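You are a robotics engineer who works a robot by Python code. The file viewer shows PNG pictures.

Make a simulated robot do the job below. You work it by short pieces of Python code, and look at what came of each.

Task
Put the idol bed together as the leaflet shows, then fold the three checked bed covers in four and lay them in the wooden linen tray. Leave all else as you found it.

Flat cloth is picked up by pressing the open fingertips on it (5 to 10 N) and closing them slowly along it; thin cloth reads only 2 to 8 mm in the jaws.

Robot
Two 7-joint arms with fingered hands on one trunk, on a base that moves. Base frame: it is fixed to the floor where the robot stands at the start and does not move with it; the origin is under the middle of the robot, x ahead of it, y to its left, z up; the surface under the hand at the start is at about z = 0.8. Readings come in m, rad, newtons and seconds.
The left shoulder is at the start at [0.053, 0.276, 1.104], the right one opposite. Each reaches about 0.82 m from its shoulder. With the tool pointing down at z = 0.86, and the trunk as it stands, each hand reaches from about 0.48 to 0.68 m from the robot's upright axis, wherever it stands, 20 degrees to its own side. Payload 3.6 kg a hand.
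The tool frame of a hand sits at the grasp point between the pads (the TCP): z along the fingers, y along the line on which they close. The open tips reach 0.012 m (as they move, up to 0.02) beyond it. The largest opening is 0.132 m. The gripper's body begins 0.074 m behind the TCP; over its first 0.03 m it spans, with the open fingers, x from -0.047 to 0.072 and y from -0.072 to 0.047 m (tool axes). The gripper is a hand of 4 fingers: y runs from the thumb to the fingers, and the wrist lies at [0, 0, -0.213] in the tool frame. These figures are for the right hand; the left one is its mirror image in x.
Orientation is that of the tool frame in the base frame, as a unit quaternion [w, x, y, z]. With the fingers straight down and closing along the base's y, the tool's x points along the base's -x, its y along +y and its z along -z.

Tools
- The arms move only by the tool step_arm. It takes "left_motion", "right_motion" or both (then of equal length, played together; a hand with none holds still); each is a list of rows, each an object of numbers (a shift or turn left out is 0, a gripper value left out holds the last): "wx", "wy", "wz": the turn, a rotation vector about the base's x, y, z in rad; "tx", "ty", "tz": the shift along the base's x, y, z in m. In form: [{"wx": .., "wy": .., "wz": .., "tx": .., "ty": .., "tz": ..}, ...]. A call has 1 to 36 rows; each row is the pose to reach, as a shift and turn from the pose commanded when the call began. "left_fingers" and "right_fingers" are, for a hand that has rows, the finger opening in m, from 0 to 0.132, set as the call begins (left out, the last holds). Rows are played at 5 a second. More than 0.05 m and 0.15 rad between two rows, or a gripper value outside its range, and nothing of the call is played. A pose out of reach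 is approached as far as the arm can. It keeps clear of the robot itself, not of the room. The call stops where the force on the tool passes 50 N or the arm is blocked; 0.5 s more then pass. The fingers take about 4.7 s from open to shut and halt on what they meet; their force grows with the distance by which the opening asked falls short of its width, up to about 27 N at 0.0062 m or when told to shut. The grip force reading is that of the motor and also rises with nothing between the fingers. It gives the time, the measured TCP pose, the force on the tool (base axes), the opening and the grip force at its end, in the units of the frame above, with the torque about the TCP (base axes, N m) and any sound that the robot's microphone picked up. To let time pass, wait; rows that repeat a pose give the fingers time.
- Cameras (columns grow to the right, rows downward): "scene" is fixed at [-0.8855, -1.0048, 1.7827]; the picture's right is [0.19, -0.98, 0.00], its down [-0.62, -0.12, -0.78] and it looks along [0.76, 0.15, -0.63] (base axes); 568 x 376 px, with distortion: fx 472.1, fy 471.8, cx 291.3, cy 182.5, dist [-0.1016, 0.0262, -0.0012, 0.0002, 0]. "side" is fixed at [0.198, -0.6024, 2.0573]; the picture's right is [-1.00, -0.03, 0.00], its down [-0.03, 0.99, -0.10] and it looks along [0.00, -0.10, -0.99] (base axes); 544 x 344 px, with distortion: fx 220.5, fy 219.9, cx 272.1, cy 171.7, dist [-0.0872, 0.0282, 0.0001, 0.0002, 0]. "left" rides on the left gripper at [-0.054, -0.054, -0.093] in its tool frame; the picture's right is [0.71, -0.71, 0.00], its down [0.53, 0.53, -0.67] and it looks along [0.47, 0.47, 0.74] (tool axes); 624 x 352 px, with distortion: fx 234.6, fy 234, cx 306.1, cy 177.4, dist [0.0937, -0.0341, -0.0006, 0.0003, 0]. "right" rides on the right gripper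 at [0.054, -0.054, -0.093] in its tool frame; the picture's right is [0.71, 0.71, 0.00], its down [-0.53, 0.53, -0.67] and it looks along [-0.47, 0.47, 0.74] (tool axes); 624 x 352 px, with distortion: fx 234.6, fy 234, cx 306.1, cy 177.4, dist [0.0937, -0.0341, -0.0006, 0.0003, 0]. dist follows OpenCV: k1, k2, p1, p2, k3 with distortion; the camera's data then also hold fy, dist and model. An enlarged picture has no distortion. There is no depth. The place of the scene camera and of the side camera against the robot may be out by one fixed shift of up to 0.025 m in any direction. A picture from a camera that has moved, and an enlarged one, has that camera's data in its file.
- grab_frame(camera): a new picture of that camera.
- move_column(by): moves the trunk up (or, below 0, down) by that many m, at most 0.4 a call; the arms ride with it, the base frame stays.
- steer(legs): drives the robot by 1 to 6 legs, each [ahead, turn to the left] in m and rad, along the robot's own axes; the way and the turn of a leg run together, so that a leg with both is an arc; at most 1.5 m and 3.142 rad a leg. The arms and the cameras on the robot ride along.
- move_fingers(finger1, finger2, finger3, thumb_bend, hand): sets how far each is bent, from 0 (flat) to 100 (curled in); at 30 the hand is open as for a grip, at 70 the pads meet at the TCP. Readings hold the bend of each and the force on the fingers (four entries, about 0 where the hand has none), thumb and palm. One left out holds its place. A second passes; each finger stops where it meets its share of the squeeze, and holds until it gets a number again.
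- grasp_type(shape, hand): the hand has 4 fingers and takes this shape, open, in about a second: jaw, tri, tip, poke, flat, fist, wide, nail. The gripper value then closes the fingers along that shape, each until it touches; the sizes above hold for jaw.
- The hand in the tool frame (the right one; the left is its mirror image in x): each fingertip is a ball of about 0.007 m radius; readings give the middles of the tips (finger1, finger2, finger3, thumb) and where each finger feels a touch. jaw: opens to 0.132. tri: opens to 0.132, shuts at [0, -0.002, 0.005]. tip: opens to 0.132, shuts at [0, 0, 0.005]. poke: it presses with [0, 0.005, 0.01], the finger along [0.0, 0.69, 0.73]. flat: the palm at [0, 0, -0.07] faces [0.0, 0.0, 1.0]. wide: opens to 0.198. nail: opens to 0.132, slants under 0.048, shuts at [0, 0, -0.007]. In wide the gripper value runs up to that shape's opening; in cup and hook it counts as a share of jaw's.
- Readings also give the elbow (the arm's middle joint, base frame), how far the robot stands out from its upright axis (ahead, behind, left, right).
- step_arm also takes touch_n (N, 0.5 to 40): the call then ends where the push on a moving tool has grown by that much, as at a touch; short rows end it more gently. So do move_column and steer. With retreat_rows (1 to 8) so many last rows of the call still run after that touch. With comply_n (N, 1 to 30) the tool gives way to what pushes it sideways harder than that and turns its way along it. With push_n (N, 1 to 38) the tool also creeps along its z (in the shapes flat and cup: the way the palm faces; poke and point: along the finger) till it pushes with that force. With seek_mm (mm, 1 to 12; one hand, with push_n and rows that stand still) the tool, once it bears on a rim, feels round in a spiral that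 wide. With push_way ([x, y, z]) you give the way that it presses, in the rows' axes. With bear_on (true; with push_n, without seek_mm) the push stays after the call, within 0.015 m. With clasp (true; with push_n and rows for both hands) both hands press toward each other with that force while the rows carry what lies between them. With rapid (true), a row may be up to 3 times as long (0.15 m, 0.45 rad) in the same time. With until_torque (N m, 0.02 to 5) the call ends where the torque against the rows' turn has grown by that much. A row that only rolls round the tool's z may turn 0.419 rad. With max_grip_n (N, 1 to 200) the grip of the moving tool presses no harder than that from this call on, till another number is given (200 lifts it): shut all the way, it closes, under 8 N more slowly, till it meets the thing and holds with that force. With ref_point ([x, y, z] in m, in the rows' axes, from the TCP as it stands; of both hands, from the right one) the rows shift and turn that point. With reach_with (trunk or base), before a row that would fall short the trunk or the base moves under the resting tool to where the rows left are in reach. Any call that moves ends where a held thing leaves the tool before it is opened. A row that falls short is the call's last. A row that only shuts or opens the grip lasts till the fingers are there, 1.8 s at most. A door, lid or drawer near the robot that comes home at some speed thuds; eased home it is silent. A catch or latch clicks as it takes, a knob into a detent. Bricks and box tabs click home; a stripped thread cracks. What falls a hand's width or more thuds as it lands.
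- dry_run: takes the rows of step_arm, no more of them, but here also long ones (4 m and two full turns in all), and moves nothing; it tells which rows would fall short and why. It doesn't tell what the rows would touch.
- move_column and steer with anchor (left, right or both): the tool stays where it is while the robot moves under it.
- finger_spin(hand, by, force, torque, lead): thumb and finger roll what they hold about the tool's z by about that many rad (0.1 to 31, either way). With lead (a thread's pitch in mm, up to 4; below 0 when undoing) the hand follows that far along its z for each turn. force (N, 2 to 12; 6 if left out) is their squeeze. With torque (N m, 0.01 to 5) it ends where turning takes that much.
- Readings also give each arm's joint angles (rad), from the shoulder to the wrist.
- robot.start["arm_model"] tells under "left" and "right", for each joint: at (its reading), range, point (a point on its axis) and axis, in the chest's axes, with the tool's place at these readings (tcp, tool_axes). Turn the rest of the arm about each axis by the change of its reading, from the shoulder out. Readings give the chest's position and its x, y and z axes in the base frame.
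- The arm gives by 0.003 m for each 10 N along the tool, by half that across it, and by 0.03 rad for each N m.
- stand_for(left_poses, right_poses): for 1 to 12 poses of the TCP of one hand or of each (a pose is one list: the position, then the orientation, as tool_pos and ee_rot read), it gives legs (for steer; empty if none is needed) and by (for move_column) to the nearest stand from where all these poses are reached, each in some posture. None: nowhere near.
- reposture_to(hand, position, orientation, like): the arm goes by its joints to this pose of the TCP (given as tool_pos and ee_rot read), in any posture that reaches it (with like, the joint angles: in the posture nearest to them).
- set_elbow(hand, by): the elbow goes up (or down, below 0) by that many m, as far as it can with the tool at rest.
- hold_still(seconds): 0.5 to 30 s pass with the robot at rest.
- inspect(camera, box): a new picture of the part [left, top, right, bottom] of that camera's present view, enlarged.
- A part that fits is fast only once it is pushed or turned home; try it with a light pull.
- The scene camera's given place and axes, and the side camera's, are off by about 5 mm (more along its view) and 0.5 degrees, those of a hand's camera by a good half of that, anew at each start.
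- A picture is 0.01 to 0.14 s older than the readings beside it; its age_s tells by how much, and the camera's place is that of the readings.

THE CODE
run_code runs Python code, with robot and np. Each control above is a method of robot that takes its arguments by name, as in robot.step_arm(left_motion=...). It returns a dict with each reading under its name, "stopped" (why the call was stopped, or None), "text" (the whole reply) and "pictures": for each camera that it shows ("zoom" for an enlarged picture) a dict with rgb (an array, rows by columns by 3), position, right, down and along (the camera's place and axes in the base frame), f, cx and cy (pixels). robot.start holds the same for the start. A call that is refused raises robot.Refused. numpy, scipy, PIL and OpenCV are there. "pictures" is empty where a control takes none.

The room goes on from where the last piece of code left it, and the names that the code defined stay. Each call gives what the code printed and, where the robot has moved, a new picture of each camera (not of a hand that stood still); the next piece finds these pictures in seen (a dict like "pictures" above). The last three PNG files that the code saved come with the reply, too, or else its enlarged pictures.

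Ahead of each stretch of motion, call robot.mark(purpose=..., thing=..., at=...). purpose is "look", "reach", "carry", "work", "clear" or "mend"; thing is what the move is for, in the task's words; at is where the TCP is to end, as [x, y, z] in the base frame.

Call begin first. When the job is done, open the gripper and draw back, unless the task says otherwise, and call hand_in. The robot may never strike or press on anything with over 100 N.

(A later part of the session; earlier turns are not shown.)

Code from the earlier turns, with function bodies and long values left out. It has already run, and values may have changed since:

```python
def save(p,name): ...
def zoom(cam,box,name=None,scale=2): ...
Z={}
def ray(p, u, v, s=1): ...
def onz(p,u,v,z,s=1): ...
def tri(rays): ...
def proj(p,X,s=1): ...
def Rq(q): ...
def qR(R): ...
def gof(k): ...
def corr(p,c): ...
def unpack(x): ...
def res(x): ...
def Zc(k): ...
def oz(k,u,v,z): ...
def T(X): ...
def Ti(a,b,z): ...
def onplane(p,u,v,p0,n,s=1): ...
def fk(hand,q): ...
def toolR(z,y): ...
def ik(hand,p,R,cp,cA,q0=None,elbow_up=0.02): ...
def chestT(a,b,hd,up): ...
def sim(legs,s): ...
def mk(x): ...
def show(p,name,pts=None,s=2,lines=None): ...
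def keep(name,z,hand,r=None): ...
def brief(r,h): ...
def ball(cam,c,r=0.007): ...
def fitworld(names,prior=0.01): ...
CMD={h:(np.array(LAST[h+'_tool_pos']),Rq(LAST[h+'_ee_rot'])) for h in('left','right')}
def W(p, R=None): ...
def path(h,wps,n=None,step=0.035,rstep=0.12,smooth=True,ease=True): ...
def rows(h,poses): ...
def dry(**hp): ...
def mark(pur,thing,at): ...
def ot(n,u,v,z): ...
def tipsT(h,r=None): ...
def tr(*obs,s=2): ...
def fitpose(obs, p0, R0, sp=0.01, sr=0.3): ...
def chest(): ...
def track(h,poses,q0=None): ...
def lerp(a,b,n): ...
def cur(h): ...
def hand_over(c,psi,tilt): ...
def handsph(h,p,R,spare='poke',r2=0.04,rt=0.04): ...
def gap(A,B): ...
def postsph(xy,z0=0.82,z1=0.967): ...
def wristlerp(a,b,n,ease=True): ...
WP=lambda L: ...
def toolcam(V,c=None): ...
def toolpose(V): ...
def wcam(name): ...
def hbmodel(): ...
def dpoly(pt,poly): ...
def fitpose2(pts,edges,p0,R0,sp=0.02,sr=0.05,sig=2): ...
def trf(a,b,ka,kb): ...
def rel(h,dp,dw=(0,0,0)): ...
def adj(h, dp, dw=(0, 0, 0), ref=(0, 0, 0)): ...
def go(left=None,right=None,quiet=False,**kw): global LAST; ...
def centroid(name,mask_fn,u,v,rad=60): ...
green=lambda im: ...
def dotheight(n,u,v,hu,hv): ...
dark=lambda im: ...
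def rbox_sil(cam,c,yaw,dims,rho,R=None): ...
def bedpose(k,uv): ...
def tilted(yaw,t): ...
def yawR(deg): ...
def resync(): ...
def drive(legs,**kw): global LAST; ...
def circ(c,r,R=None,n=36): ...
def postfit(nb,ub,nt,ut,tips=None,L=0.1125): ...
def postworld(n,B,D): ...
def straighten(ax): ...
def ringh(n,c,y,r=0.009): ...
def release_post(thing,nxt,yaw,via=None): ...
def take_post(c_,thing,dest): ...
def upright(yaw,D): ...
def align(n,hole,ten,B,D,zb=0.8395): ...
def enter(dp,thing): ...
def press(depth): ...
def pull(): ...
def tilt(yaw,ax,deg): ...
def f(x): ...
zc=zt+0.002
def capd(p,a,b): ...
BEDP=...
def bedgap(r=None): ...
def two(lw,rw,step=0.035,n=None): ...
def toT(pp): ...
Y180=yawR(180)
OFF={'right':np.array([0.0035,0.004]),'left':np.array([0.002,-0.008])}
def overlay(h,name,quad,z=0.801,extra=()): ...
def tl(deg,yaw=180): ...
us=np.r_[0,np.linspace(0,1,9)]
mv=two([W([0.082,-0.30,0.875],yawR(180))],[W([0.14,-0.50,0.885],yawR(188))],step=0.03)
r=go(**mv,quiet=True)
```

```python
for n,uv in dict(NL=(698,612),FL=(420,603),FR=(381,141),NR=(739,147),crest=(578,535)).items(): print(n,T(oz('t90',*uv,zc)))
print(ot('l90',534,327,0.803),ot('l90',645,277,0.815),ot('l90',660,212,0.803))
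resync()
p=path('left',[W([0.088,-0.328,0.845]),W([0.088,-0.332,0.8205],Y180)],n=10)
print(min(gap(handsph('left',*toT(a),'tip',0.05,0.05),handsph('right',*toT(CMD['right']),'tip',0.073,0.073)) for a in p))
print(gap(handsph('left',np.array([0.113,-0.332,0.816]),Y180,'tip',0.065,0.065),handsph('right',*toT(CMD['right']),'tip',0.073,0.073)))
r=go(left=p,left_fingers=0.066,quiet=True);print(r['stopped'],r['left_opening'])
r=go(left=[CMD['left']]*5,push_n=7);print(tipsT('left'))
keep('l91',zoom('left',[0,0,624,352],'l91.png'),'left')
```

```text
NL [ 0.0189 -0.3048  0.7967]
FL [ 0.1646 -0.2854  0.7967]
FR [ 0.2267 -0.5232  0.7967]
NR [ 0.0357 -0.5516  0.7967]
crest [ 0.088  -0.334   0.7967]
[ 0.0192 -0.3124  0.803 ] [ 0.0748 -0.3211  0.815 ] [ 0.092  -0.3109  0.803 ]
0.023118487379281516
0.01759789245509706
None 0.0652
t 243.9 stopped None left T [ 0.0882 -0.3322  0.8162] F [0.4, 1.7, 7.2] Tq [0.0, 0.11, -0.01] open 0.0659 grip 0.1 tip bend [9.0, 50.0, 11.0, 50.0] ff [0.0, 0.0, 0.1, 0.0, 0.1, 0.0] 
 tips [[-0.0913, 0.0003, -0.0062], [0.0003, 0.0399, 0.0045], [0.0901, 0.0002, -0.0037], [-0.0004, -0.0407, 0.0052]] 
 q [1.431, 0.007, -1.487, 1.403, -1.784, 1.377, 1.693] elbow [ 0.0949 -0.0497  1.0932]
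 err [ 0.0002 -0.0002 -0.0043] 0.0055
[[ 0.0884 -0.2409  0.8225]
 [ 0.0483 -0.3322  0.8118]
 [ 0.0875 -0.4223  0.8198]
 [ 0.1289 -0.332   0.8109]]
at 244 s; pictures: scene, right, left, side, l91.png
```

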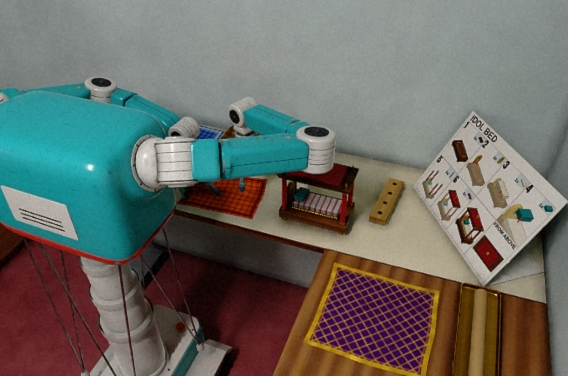

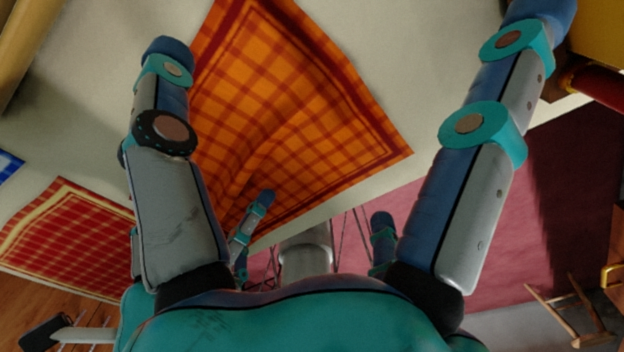

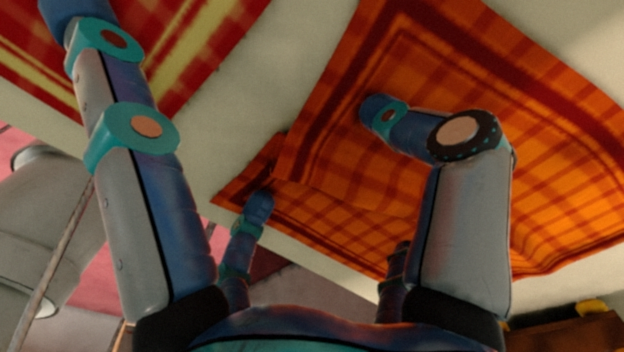

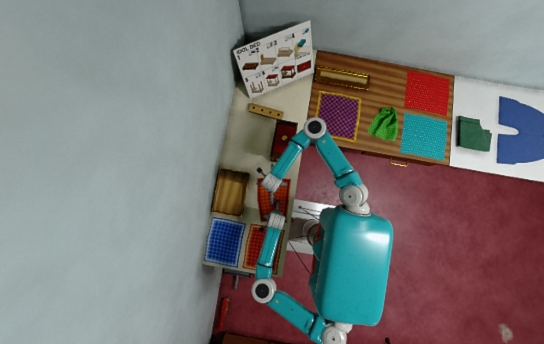

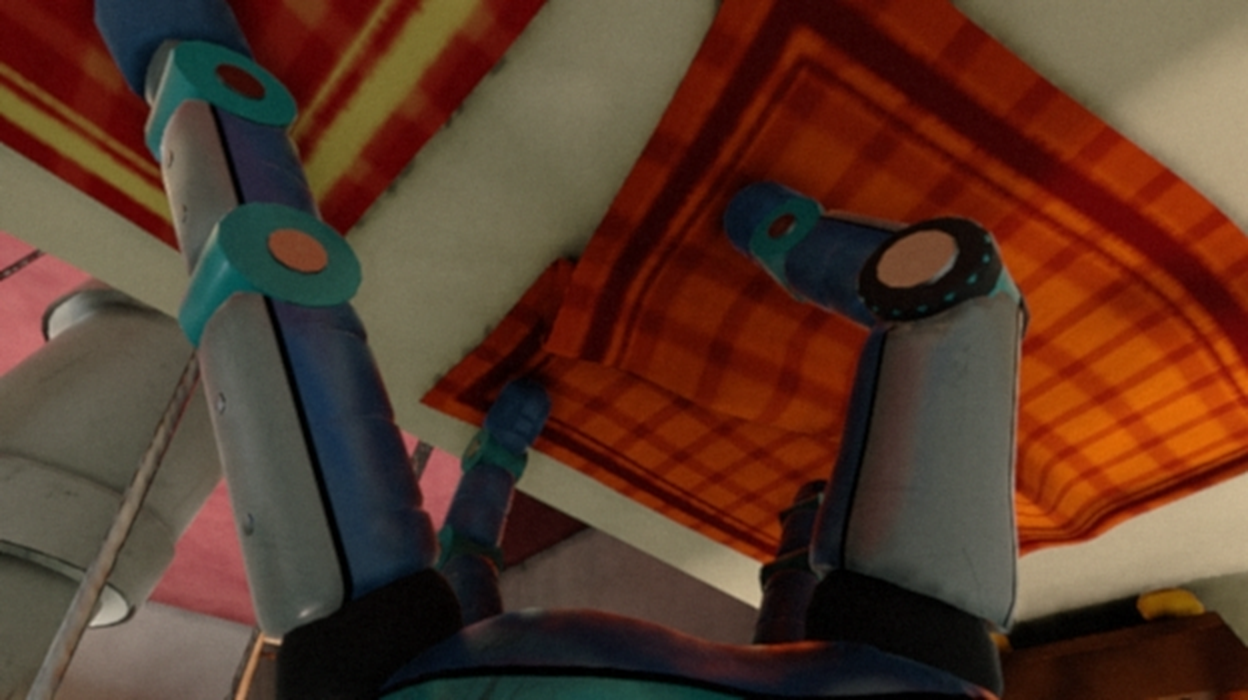

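```python
r=go(left=[adj('left',[0.026*u,0,0]) for u in np.r_[np.linspace(0.1,1,9),1]],left_fingers=0.114,push_n=6);print(tipsT('left'))
keep('l92',zoom('left',[0,0,624,352],'l92.png'),'left');Z['t92']=zoom('side',[240,165,305,230],'t92.png');Z['s92']=zoom('scene',[165,165,285,232],'s92.png')
```

```text
t 246.4 stopped None left T [ 0.1131 -0.3322  0.816 ] F [-0.8, -0.3, 4.2] Tq [0.03, 0.09, 0.0] open 0.0979 grip 0.7 tip bend [13.0, 40.0, 12.0, 41.0] ff [0.1, 0.0, 0.0, 0.2, 0.0, 0.0] 
 tips [[-0.089, 0.0002, -0.0024], [-0.0005, 0.056, 0.0048], [0.0895, 0.0005, -0.0029], [-0.0002, -0.0538, 0.005]] 
 q [1.435, 0.007, -1.475, 1.316, -1.763, 1.37, 1.602] elbow [ 0.0952 -0.0504  1.094 ]
 err [-0.0011 -0.     -0.0002] 0.0081
[[ 0.1134 -0.2432  0.8186]
 [ 0.0571 -0.3314  0.8115]
 [ 0.1122 -0.4217  0.8187]
 [ 0.1669 -0.3323  0.8107]]
at 246 s; pictures: scene, left, side, l92.png, t92.png, s92.png
```

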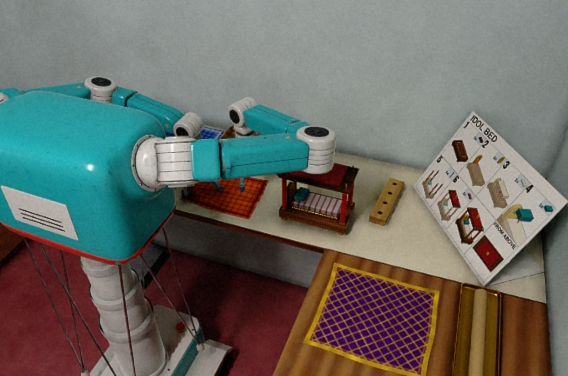

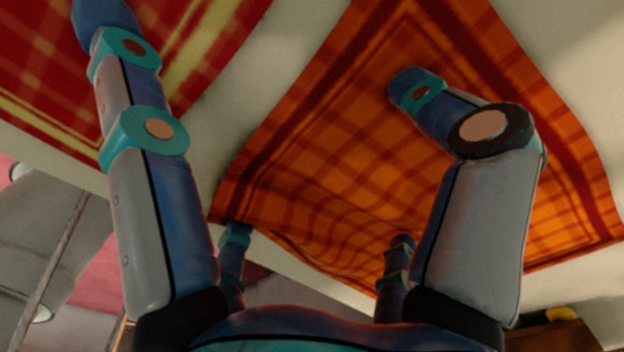

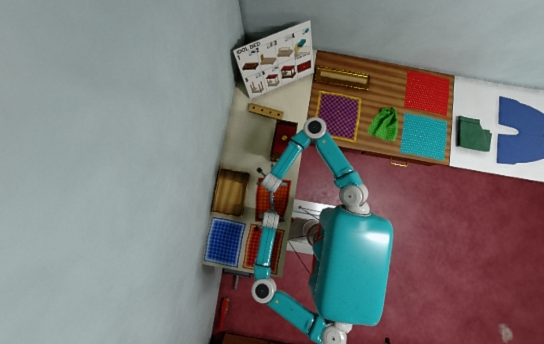

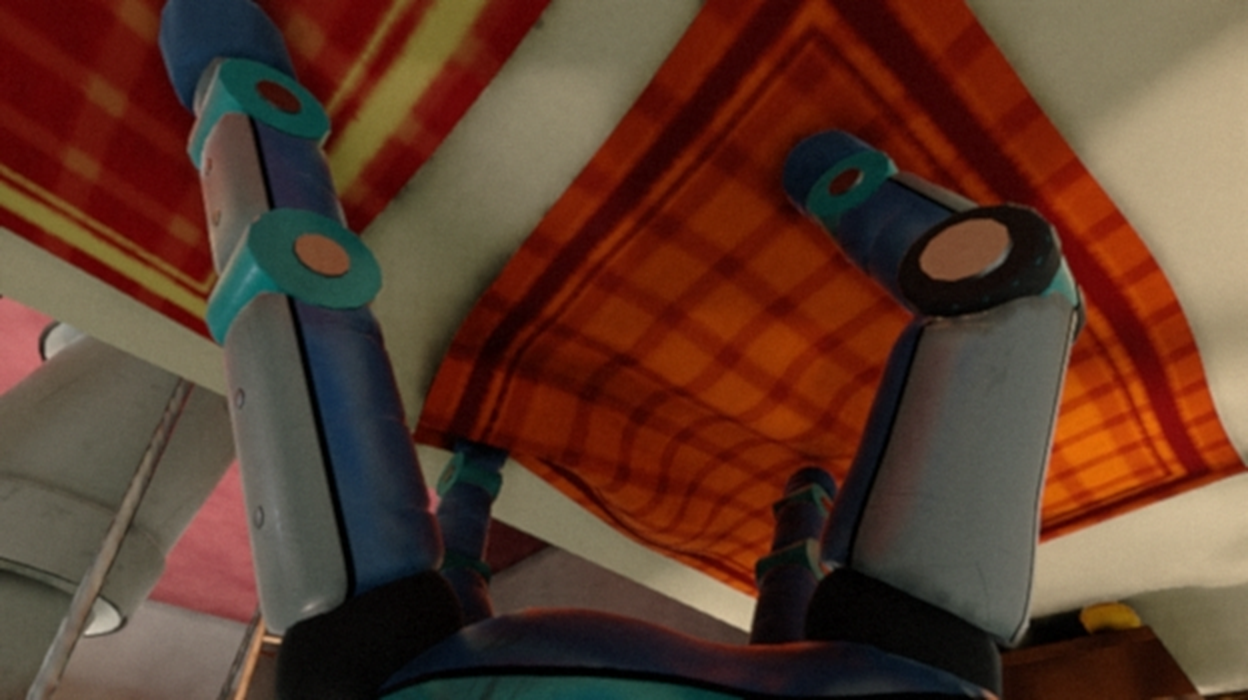

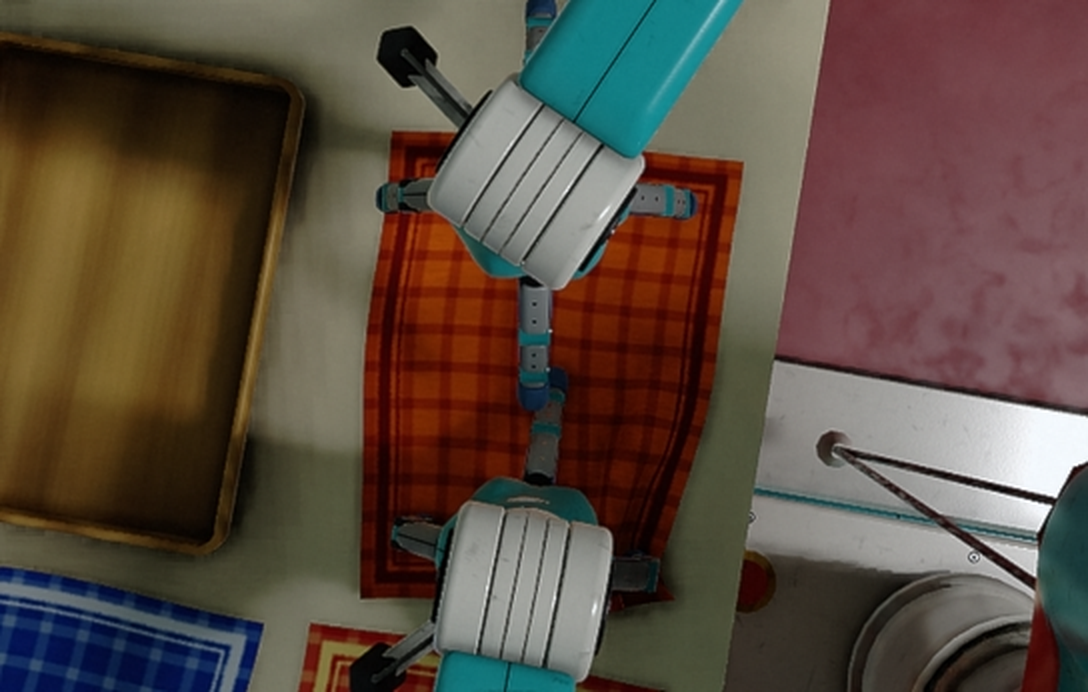

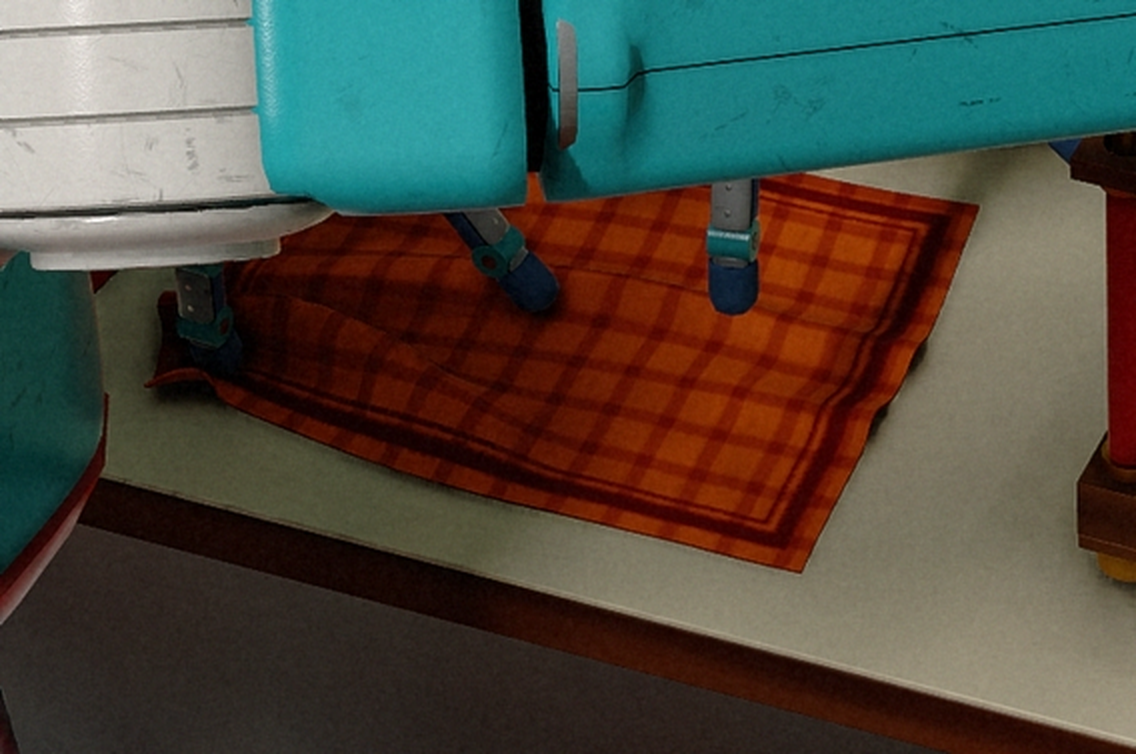

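```python
us=np.r_[0,0,np.linspace(0.15,1,7),1]
ts=np.r_[0.5,np.ones(9)]
r=go(left=[adj('left',[-0.030*u,0,0],(0,-4*t,0),(0,0.056,0.005)) for u,t in zip(us,ts)],push_n=5);print(tipsT('left'))
keep('l93',zoom('left',[0,0,624,352],'l93.png'),'left');Z['t93']=zoom('side',[240,165,305,230],'t93.png');Z['s93']=zoom('scene',[165,165,285,232],'s93.png')
```

```text
t 248.9 stopped None left T [ 0.0833 -0.3326  0.8198] F [1.6, 0.1, 7.4] Tq [0.01, 0.45, 0.0] open 0.1148 grip 0.0 tip bend [7.0, 36.0, 9.0, 36.0] ff [0.0, 0.1, 0.0, 0.1, 0.0, 0.0] 
 tips [[-0.0938, -0.0001, -0.0069], [-0.0002, 0.0624, 0.0061], [0.0925, 0.0001, -0.006], [0.0002, -0.0641, 0.0051]] 
 q [1.45, 0.01, -1.504, 1.468, -1.833, 1.375, 1.77] elbow [ 0.0963 -0.0506  1.098 ]
 err [ 0.0007 -0.0004 -0.0001] 0.0155
[[ 0.0835 -0.2388  0.8264]
 [ 0.0214 -0.3321  0.8102]
 [ 0.0824 -0.4251  0.8261]
 [ 0.1476 -0.3332  0.8183]]
at 249 s; pictures: scene, left, side, l93.png, t93.png, s93.png
```

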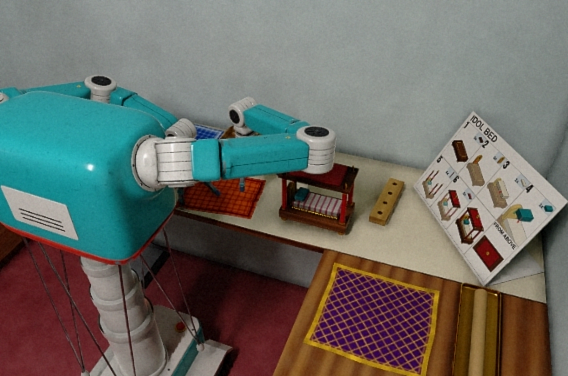

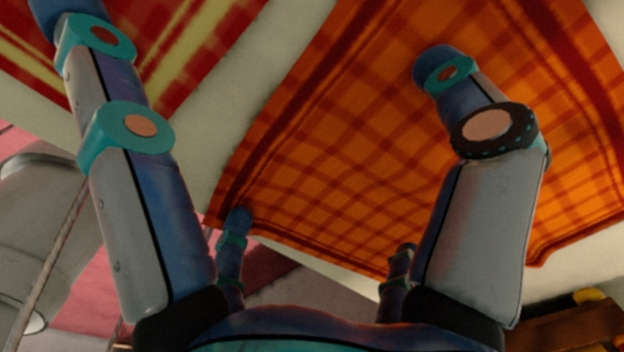

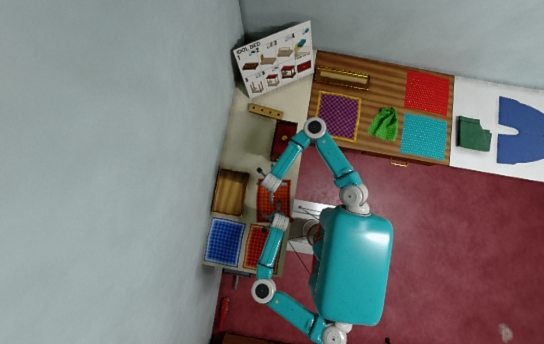

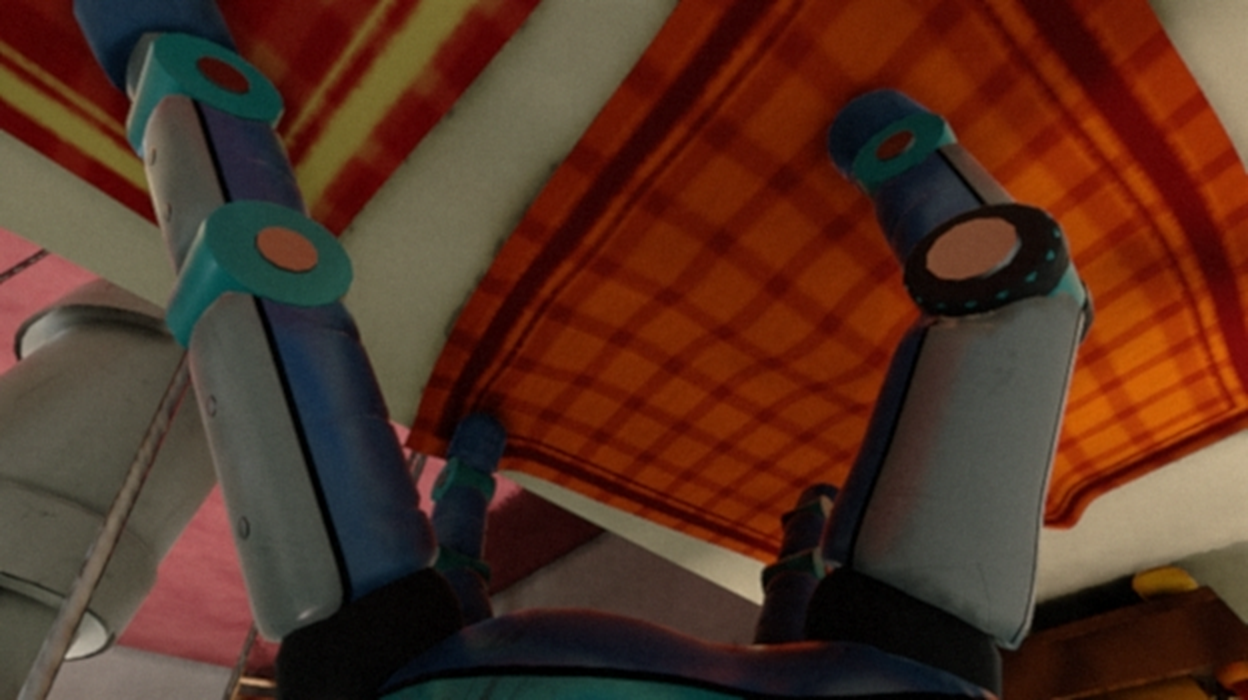

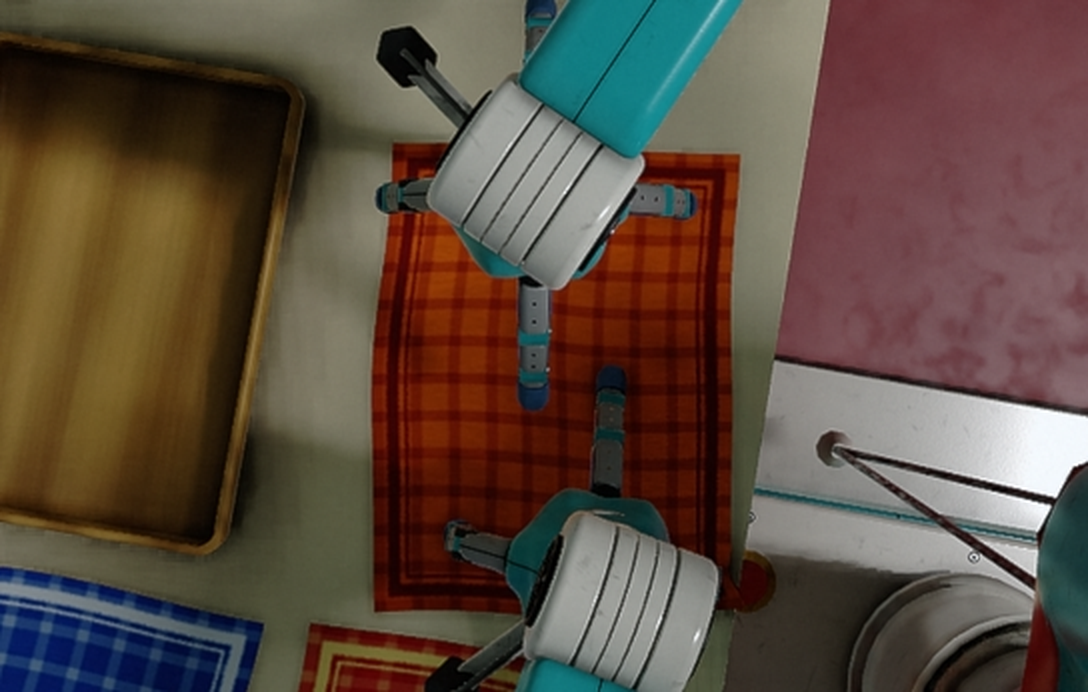

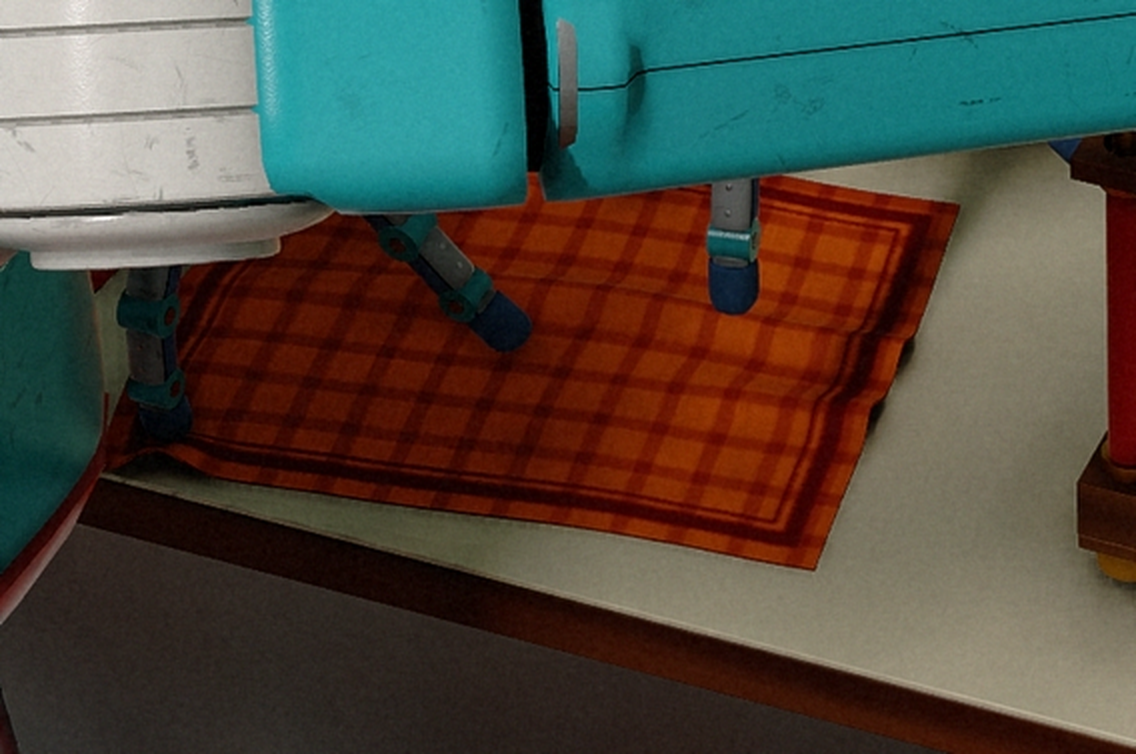

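```python
q={n:T(oz('t93',*uv,zc)) for n,uv in dict(NL=(738,612),FL=(375,611),FR=(393,143),NR=(739,155)).items()};print(q)
mL=(q['NL']+q['FL'])[:2]/2;mR=(q['NR']+q['FR'])[:2]/2;e=(mL-mR)/np.linalg.norm(mL-mR);print(mL,mR,np.degrees(np.arctan2(-e[0],e[1])))
pL=mL-0.027*e+OFF['left'];pR=mR+0.028*e+OFF['right'];print(pL,pR)
YP=yawR(178)
mv=two([W([0.086,-0.332,0.838]),W([*pL,0.838],YP),W([*pL,0.820])],[W([*pR,0.85],YP),W([*pR,0.8165])],n=15)
print(min(gap(handsph('left',*toT(a),'tip',0.05,0.05),handsph('right',*toT(b),'tip',0.05,0.05)) for a,b in zip(mv['left'],mv['right'])),gap(handsph('right',*toT(mv['right'][-1]),'tip',0.04,0.04),(BEDP,np.zeros(len(BEDP)))))
print([round(gap(handsph('left',*toT(a),'tip',0.05,0.05),handsph('right',*toT(b),'tip',0.05,0.05)),3) for a,b in zip(mv['left'],mv['right'])])
```

```text
{'NL': array([-0.0019, -0.3083,  0.7967]), 'FL': array([ 0.1874, -0.2775,  0.7967]), 'FR': array([ 0.2201, -0.5232,  0.7967]), 'NR': array([ 0.035 , -0.5473,  0.7967])}
[ 0.0927 -0.2929] [ 0.1276 -0.5353] 8.181043997191681
[ 0.0986 -0.3276] [ 0.1271 -0.5035]
0.016701219544142158 0.02386381835217926
[np.float64(0.034), np.float64(0.032), np.float64(0.029), np.float64(0.027), np.float64(0.025), np.float64(0.023), np.float64(0.021), np.float64(0.019), np.float64(0.018), np.float64(0.017), np.float64(0.017), np.float64(0.017), np.float64(0.017), np.float64(0.017), np.float64(0.017)]
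at 249 s; pictures: none, as the robot has not moved
```

```python
YP=yawR(179)
mv=two([W([0.086,-0.332,0.838]),W([*pL,0.838],YP),W([*pL,0.820])],[W([*pR,0.85],YP),W([*pR,0.8165])],n=15)
mark('reach','orange checked bed cover',mv['right'][-1][0])
r=go(**mv,left_fingers=0.05,right_fingers=0.05,quiet=True);print(r['stopped'],r['left_opening'],r['right_opening'])
r=go(left=[CMD['left']]*5,right=[CMD['right']]*5,push_n=8);print(tipsT('left'),tipsT('right'),bedgap())
keep('l94',zoom('left',[0,0,624,352],'l94.png'),'left');keep('r94',zoom('right',[0,0,624,352],'r94.png'),'right')
```

```text
None 0.049 0.0502
t 253.6 stopped None left T [ 0.0982 -0.3271  0.8163] F [-0.5, 1.1, 8.5] Tq [0.01, 0.02, 0.01] open 0.0511 grip 0.2 tip bend [8.0, 55.0, 6.0, 55.0] ff [0.0, 0.0, 0.0, 0.0, 0.0, 0.0] 
 tips [[-0.0927, 0.0005, -0.0064], [-0.0004, 0.0311, 0.0053], [0.0966, -0.0005, -0.0093], [-0.0001, -0.0321, 0.0051]] 
 q [1.431, 0.026, -1.487, 1.396, -1.78, 1.368, 1.649] elbow [ 0.0973 -0.0443  1.0941]
 err [-0.0004  0.0005 -0.0037] 0.005
t 253.6 stopped None right T [ 0.127  -0.5031  0.8124] F [-0.6, -0.3, 7.8] Tq [-0.06, -0.1, -0.01] open 0.0511 grip 0.0 tip bend [9.0, 55.0, 8.0, 55.0] ff [0.0, 0.1, 0.0, 0.1, 0.0, 0.1] 
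 tips [[0.0917, 0.0011, -0.0061], [-0.0007, 0.0325, 0.0049], [-0.092, -0.0002, -0.0065], [0.0, -0.0306, 0.0057]] 
 q [0.89, 1.127, -1.175, 2.091, 1.22, -1.384, -1.983] elbow [-0.0161 -0.748   1.0891]
 err [-0.0001  0.0004 -0.0041] 0.0023
[[ 0.0997 -0.2344  0.8226]
 [ 0.0671 -0.326   0.811 ]
 [ 0.0966 -0.4237  0.8257]
 [ 0.1303 -0.3277  0.8112]] [[ 0.1244 -0.5948  0.8184]
 [ 0.0945 -0.5019  0.8075]
 [ 0.1287 -0.4111  0.819 ]
 [ 0.1576 -0.5036  0.8067]] 0.014
at 254 s; pictures: scene, right, left, side, l94.png, r94.png
```

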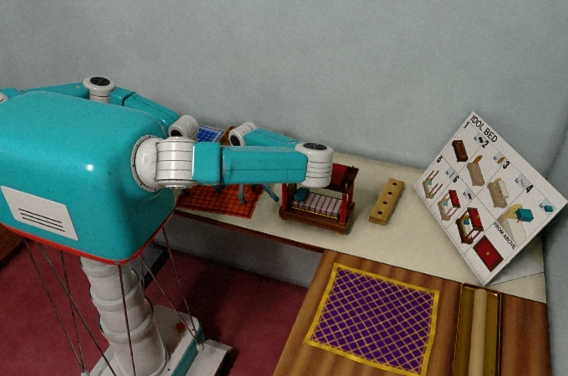

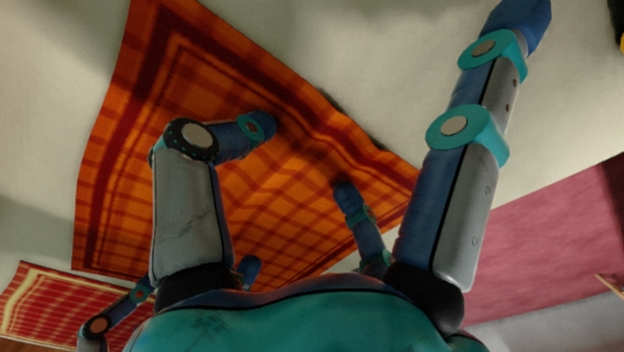

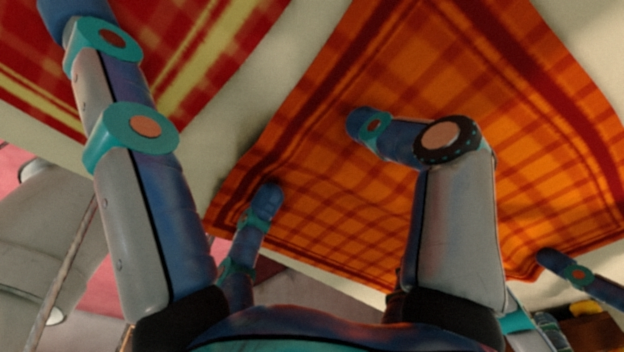

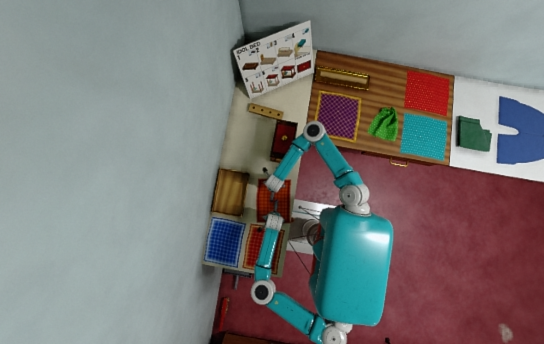

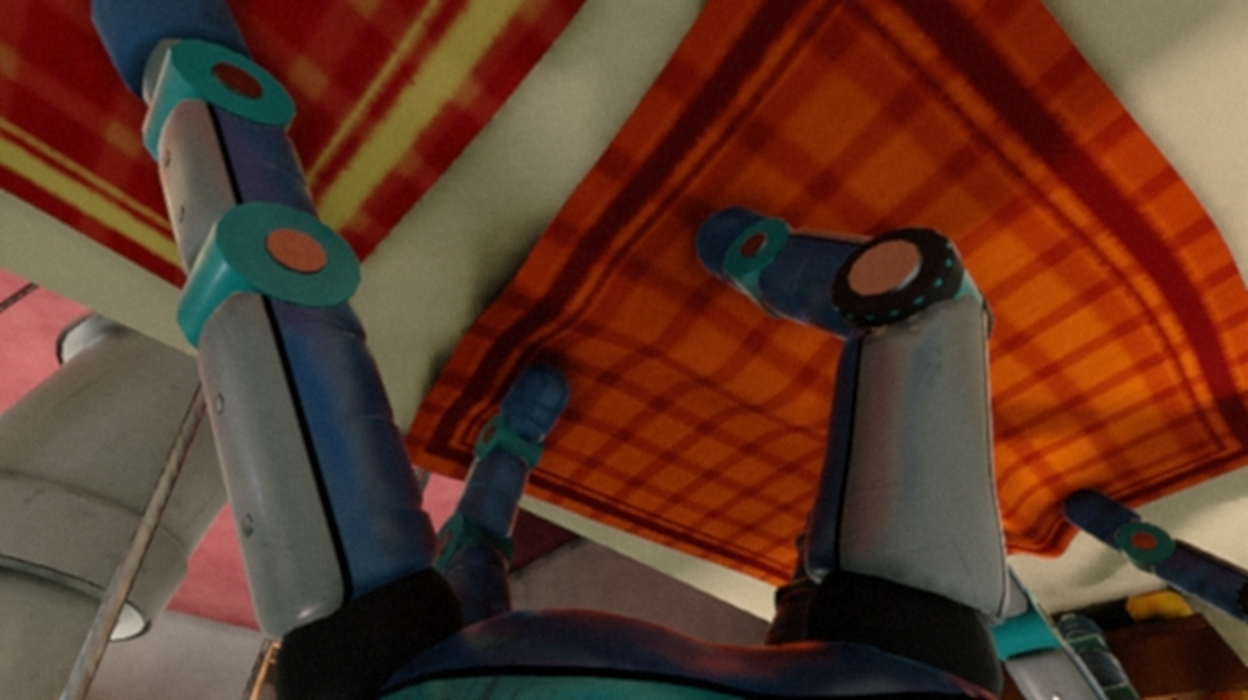

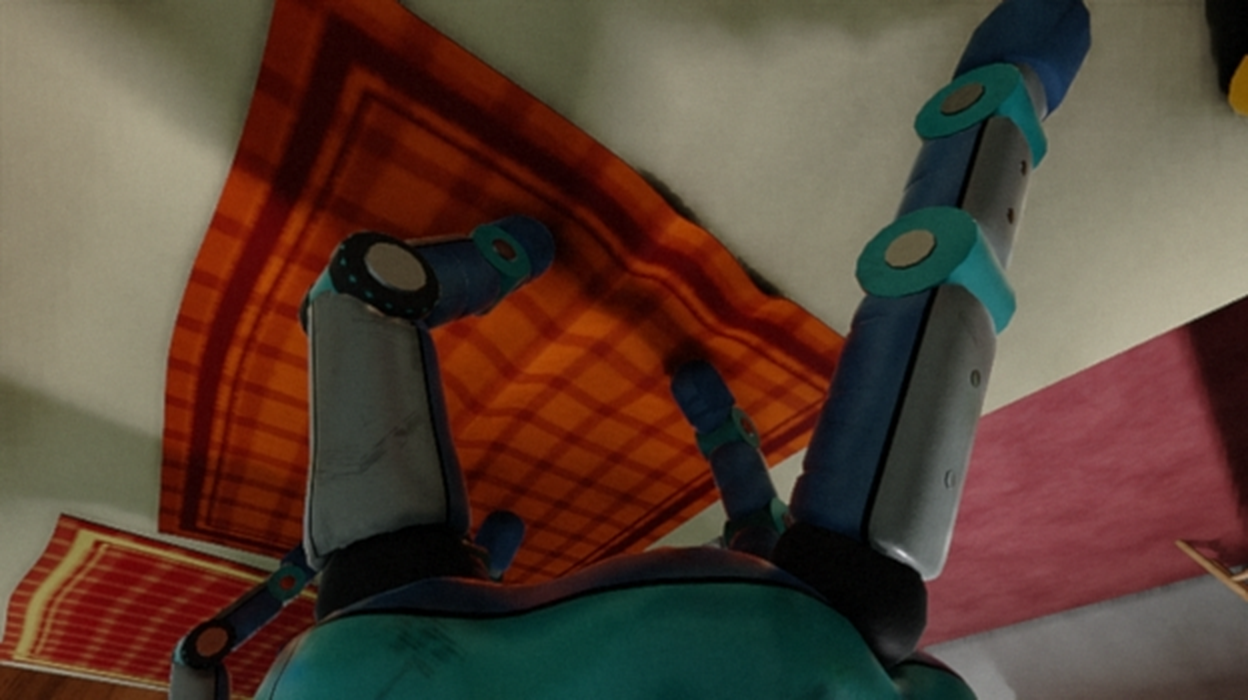

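```python
mark('work','orange checked bed cover: pinch up the middle line',CMD['right'][0])
r=go(left=[CMD['left']]*12,right=[CMD['right']]*12,push_n=8,left_fingers=0.0,right_fingers=0.0)
keep('l95',zoom('left',[156,40,476,220],'l95.png'),'left');keep('r95',zoom('right',[146,40,466,220],'r95.png'),'right');Z['t95']=zoom('side',[240,165,305,230],'t95.png')
```

```text
t 258.5 stopped None left T [ 0.0983 -0.3271  0.817 ] F [1.3, -0.4, 6.3] Tq [-0.07, 0.01, 0.0] open 0.0 grip 7.6 tip bend [17.0, 68.0, 28.0, 70.0] ff [0.1, 0.0, 0.1, 0.1, 0.1, 0.0] 
 tips [[-0.0853, 0.0005, 0.0003], [0.0005, 0.0082, 0.006], [0.0753, -0.0003, 0.0045], [-0.0002, -0.0042, 0.0065]] 
 q [1.433, 0.028, -1.485, 1.398, -1.778, 1.37, 1.649] elbow [ 0.0973 -0.0443  1.0941]
 err [0.0001 0.     0.0007] 0.005
t 258.5 stopped None right T [ 0.1275 -0.5029  0.8127] F [-0.6, 0.3, 8.3] Tq [-0.07, -0.03, 0.01] open 0.0011 grip 26.7 tip bend [20.0, 68.0, 17.0, 70.0] ff [0.0, 0.0, 0.0, 0.0, 0.0, 0.1] 
 tips [[0.0808, -0.0004, 0.0025], [-0.0001, 0.0099, 0.0049], [-0.0846, 0.0002, 0.0005], [-0.0002, -0.0029, 0.0053]] 
 q [0.892, 1.127, -1.175, 2.091, 1.22, -1.384, -1.983] elbow [-0.0151 -0.7478  1.089 ]
 err [0.0005 0.0003 0.0003] 0.0023
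at 259 s; pictures: scene, right, left, side, l95.png, r95.png, t95.png
```

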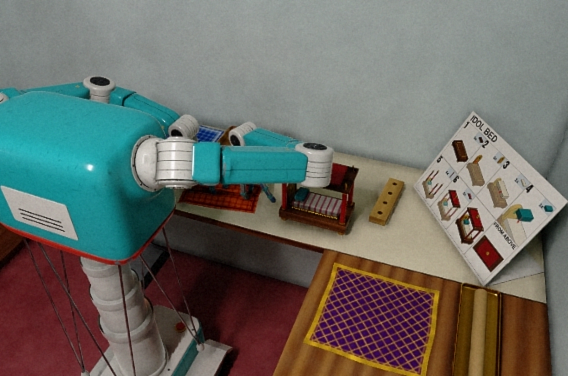

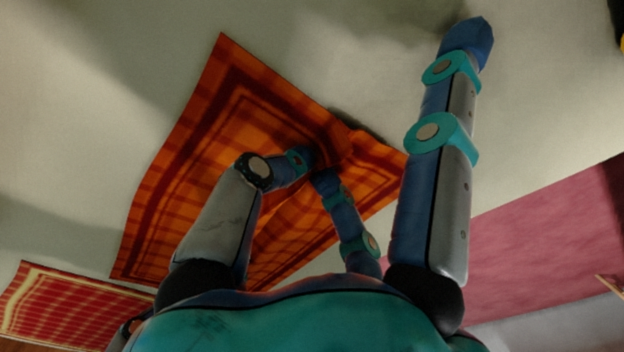

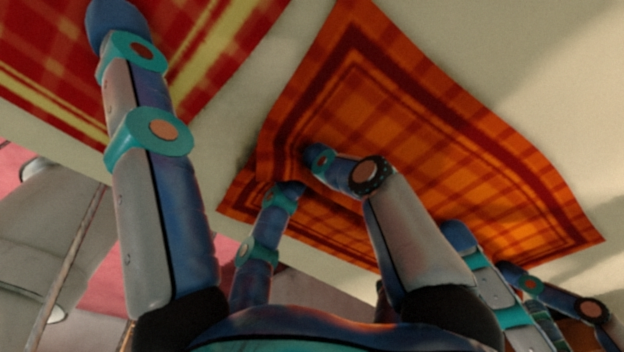

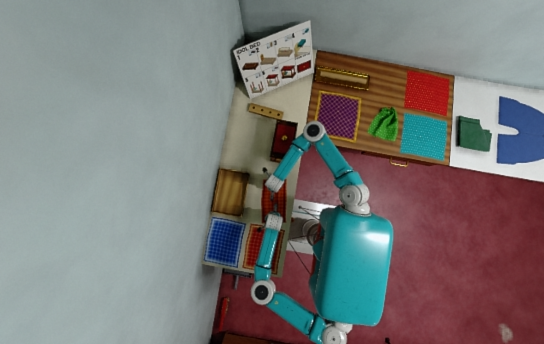

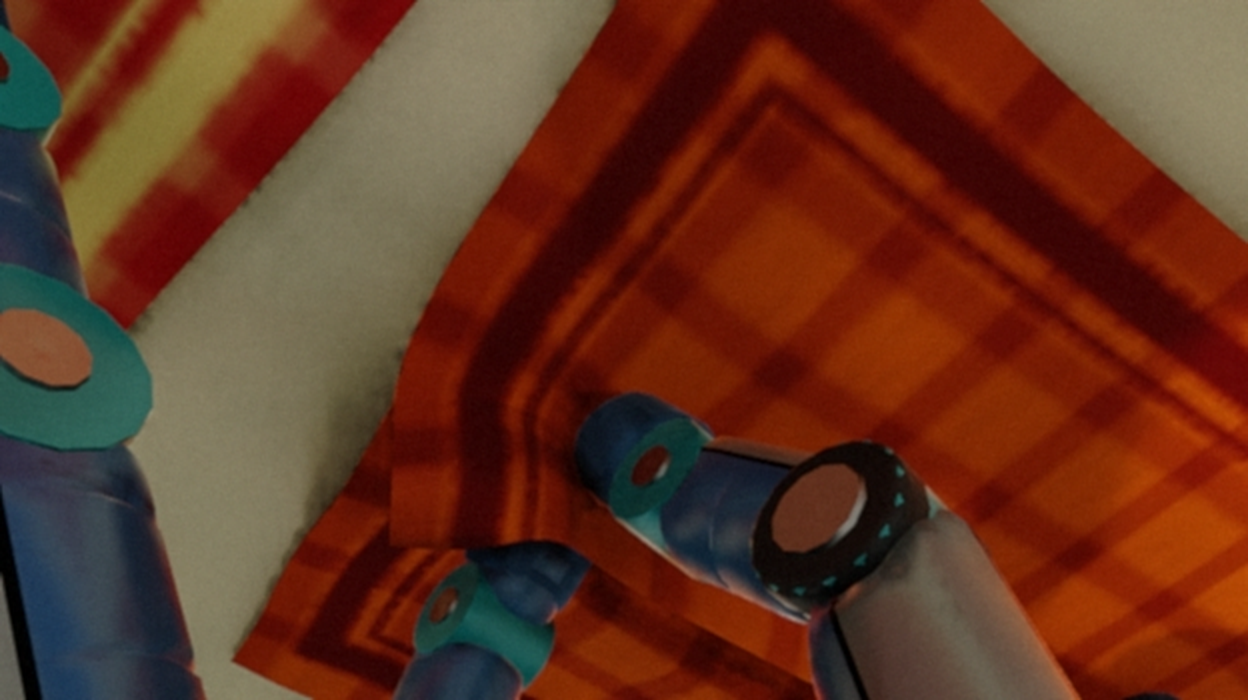

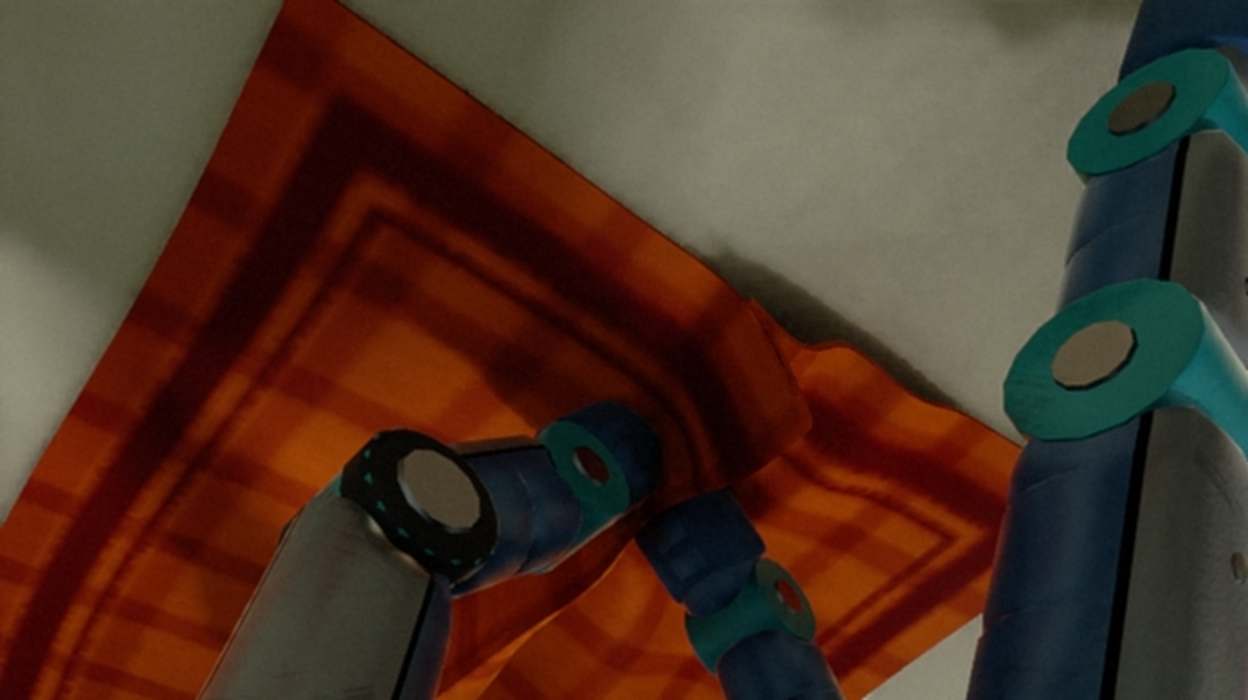

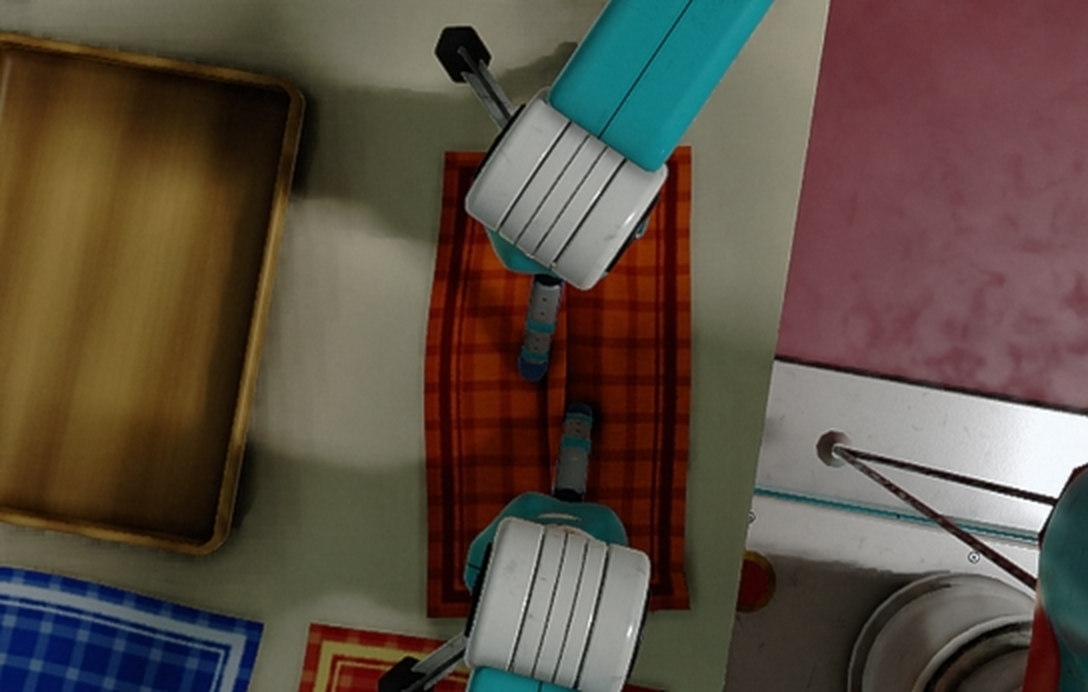

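```python
mark('work','orange checked bed cover: first fold',Ti(0.10,-0.504,0.895))
YQ=yawR(172)
mv=two([W([0.098,-0.327,0.835]),W([0.094,-0.3255,0.899],YQ)],[W([0.125,-0.503,0.831]),W([0.096,-0.504,0.895],YQ)],n=9)
r=go(**mv);print(bedgap())
keep('l96',zoom('left',[0,0,624,352],'l96.png'),'left');keep('r96',zoom('right',[0,0,624,352],'r96.png'),'right');Z['s96']=zoom('scene',[165,150,285,232],'s96.png')
```

```text
t 260.7 stopped None left T [ 0.0943 -0.3249  0.8961] F [-0.1, 0.1, 0.0] Tq [-0.01, -0.02, 0.01] open 0.0 grip 7.9 tip bend [17.0, 68.0, 28.0, 70.0] ff [0.0, 0.0, 0.1, 0.0, 0.0, 0.1] 
 tips [[-0.0853, 0.0005, 0.0003], [0.0005, 0.0082, 0.006], [0.0753, -0.0003, 0.0045], [-0.0002, -0.0042, 0.0065]] 
 q [1.555, 0.096, -1.37, 1.515, -1.667, 1.478, 1.583] elbow [ 0.1084 -0.0366  1.1401]
 err [ 0.0003  0.0006 -0.0029] 0.002
t 260.7 stopped None right T [ 0.0949 -0.5044  0.8914] F [0.0, 0.3, -0.4] Tq [-0.05, -0.02, 0.01] open 0.0009 grip 27.3 tip bend [20.0, 68.0, 17.0, 70.0] ff [0.1, 0.0, 0.1, 0.0, 0.0, 0.1] 
 tips [[0.0808, -0.0004, 0.0025], [-0.0001, 0.0099, 0.0049], [-0.0846, 0.0002, 0.0005], [-0.0002, -0.0029, 0.0053]] 
 q [0.97, 1.26, -1.065, 2.307, 1.391, -1.494, -1.768] elbow [-0.0278 -0.7655  1.1329]
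 err [-0.0011 -0.0004 -0.0036] 0.0008
0.076
at 262 s; pictures: scene, right, left, side, l96.png, r96.png, s96.png
```

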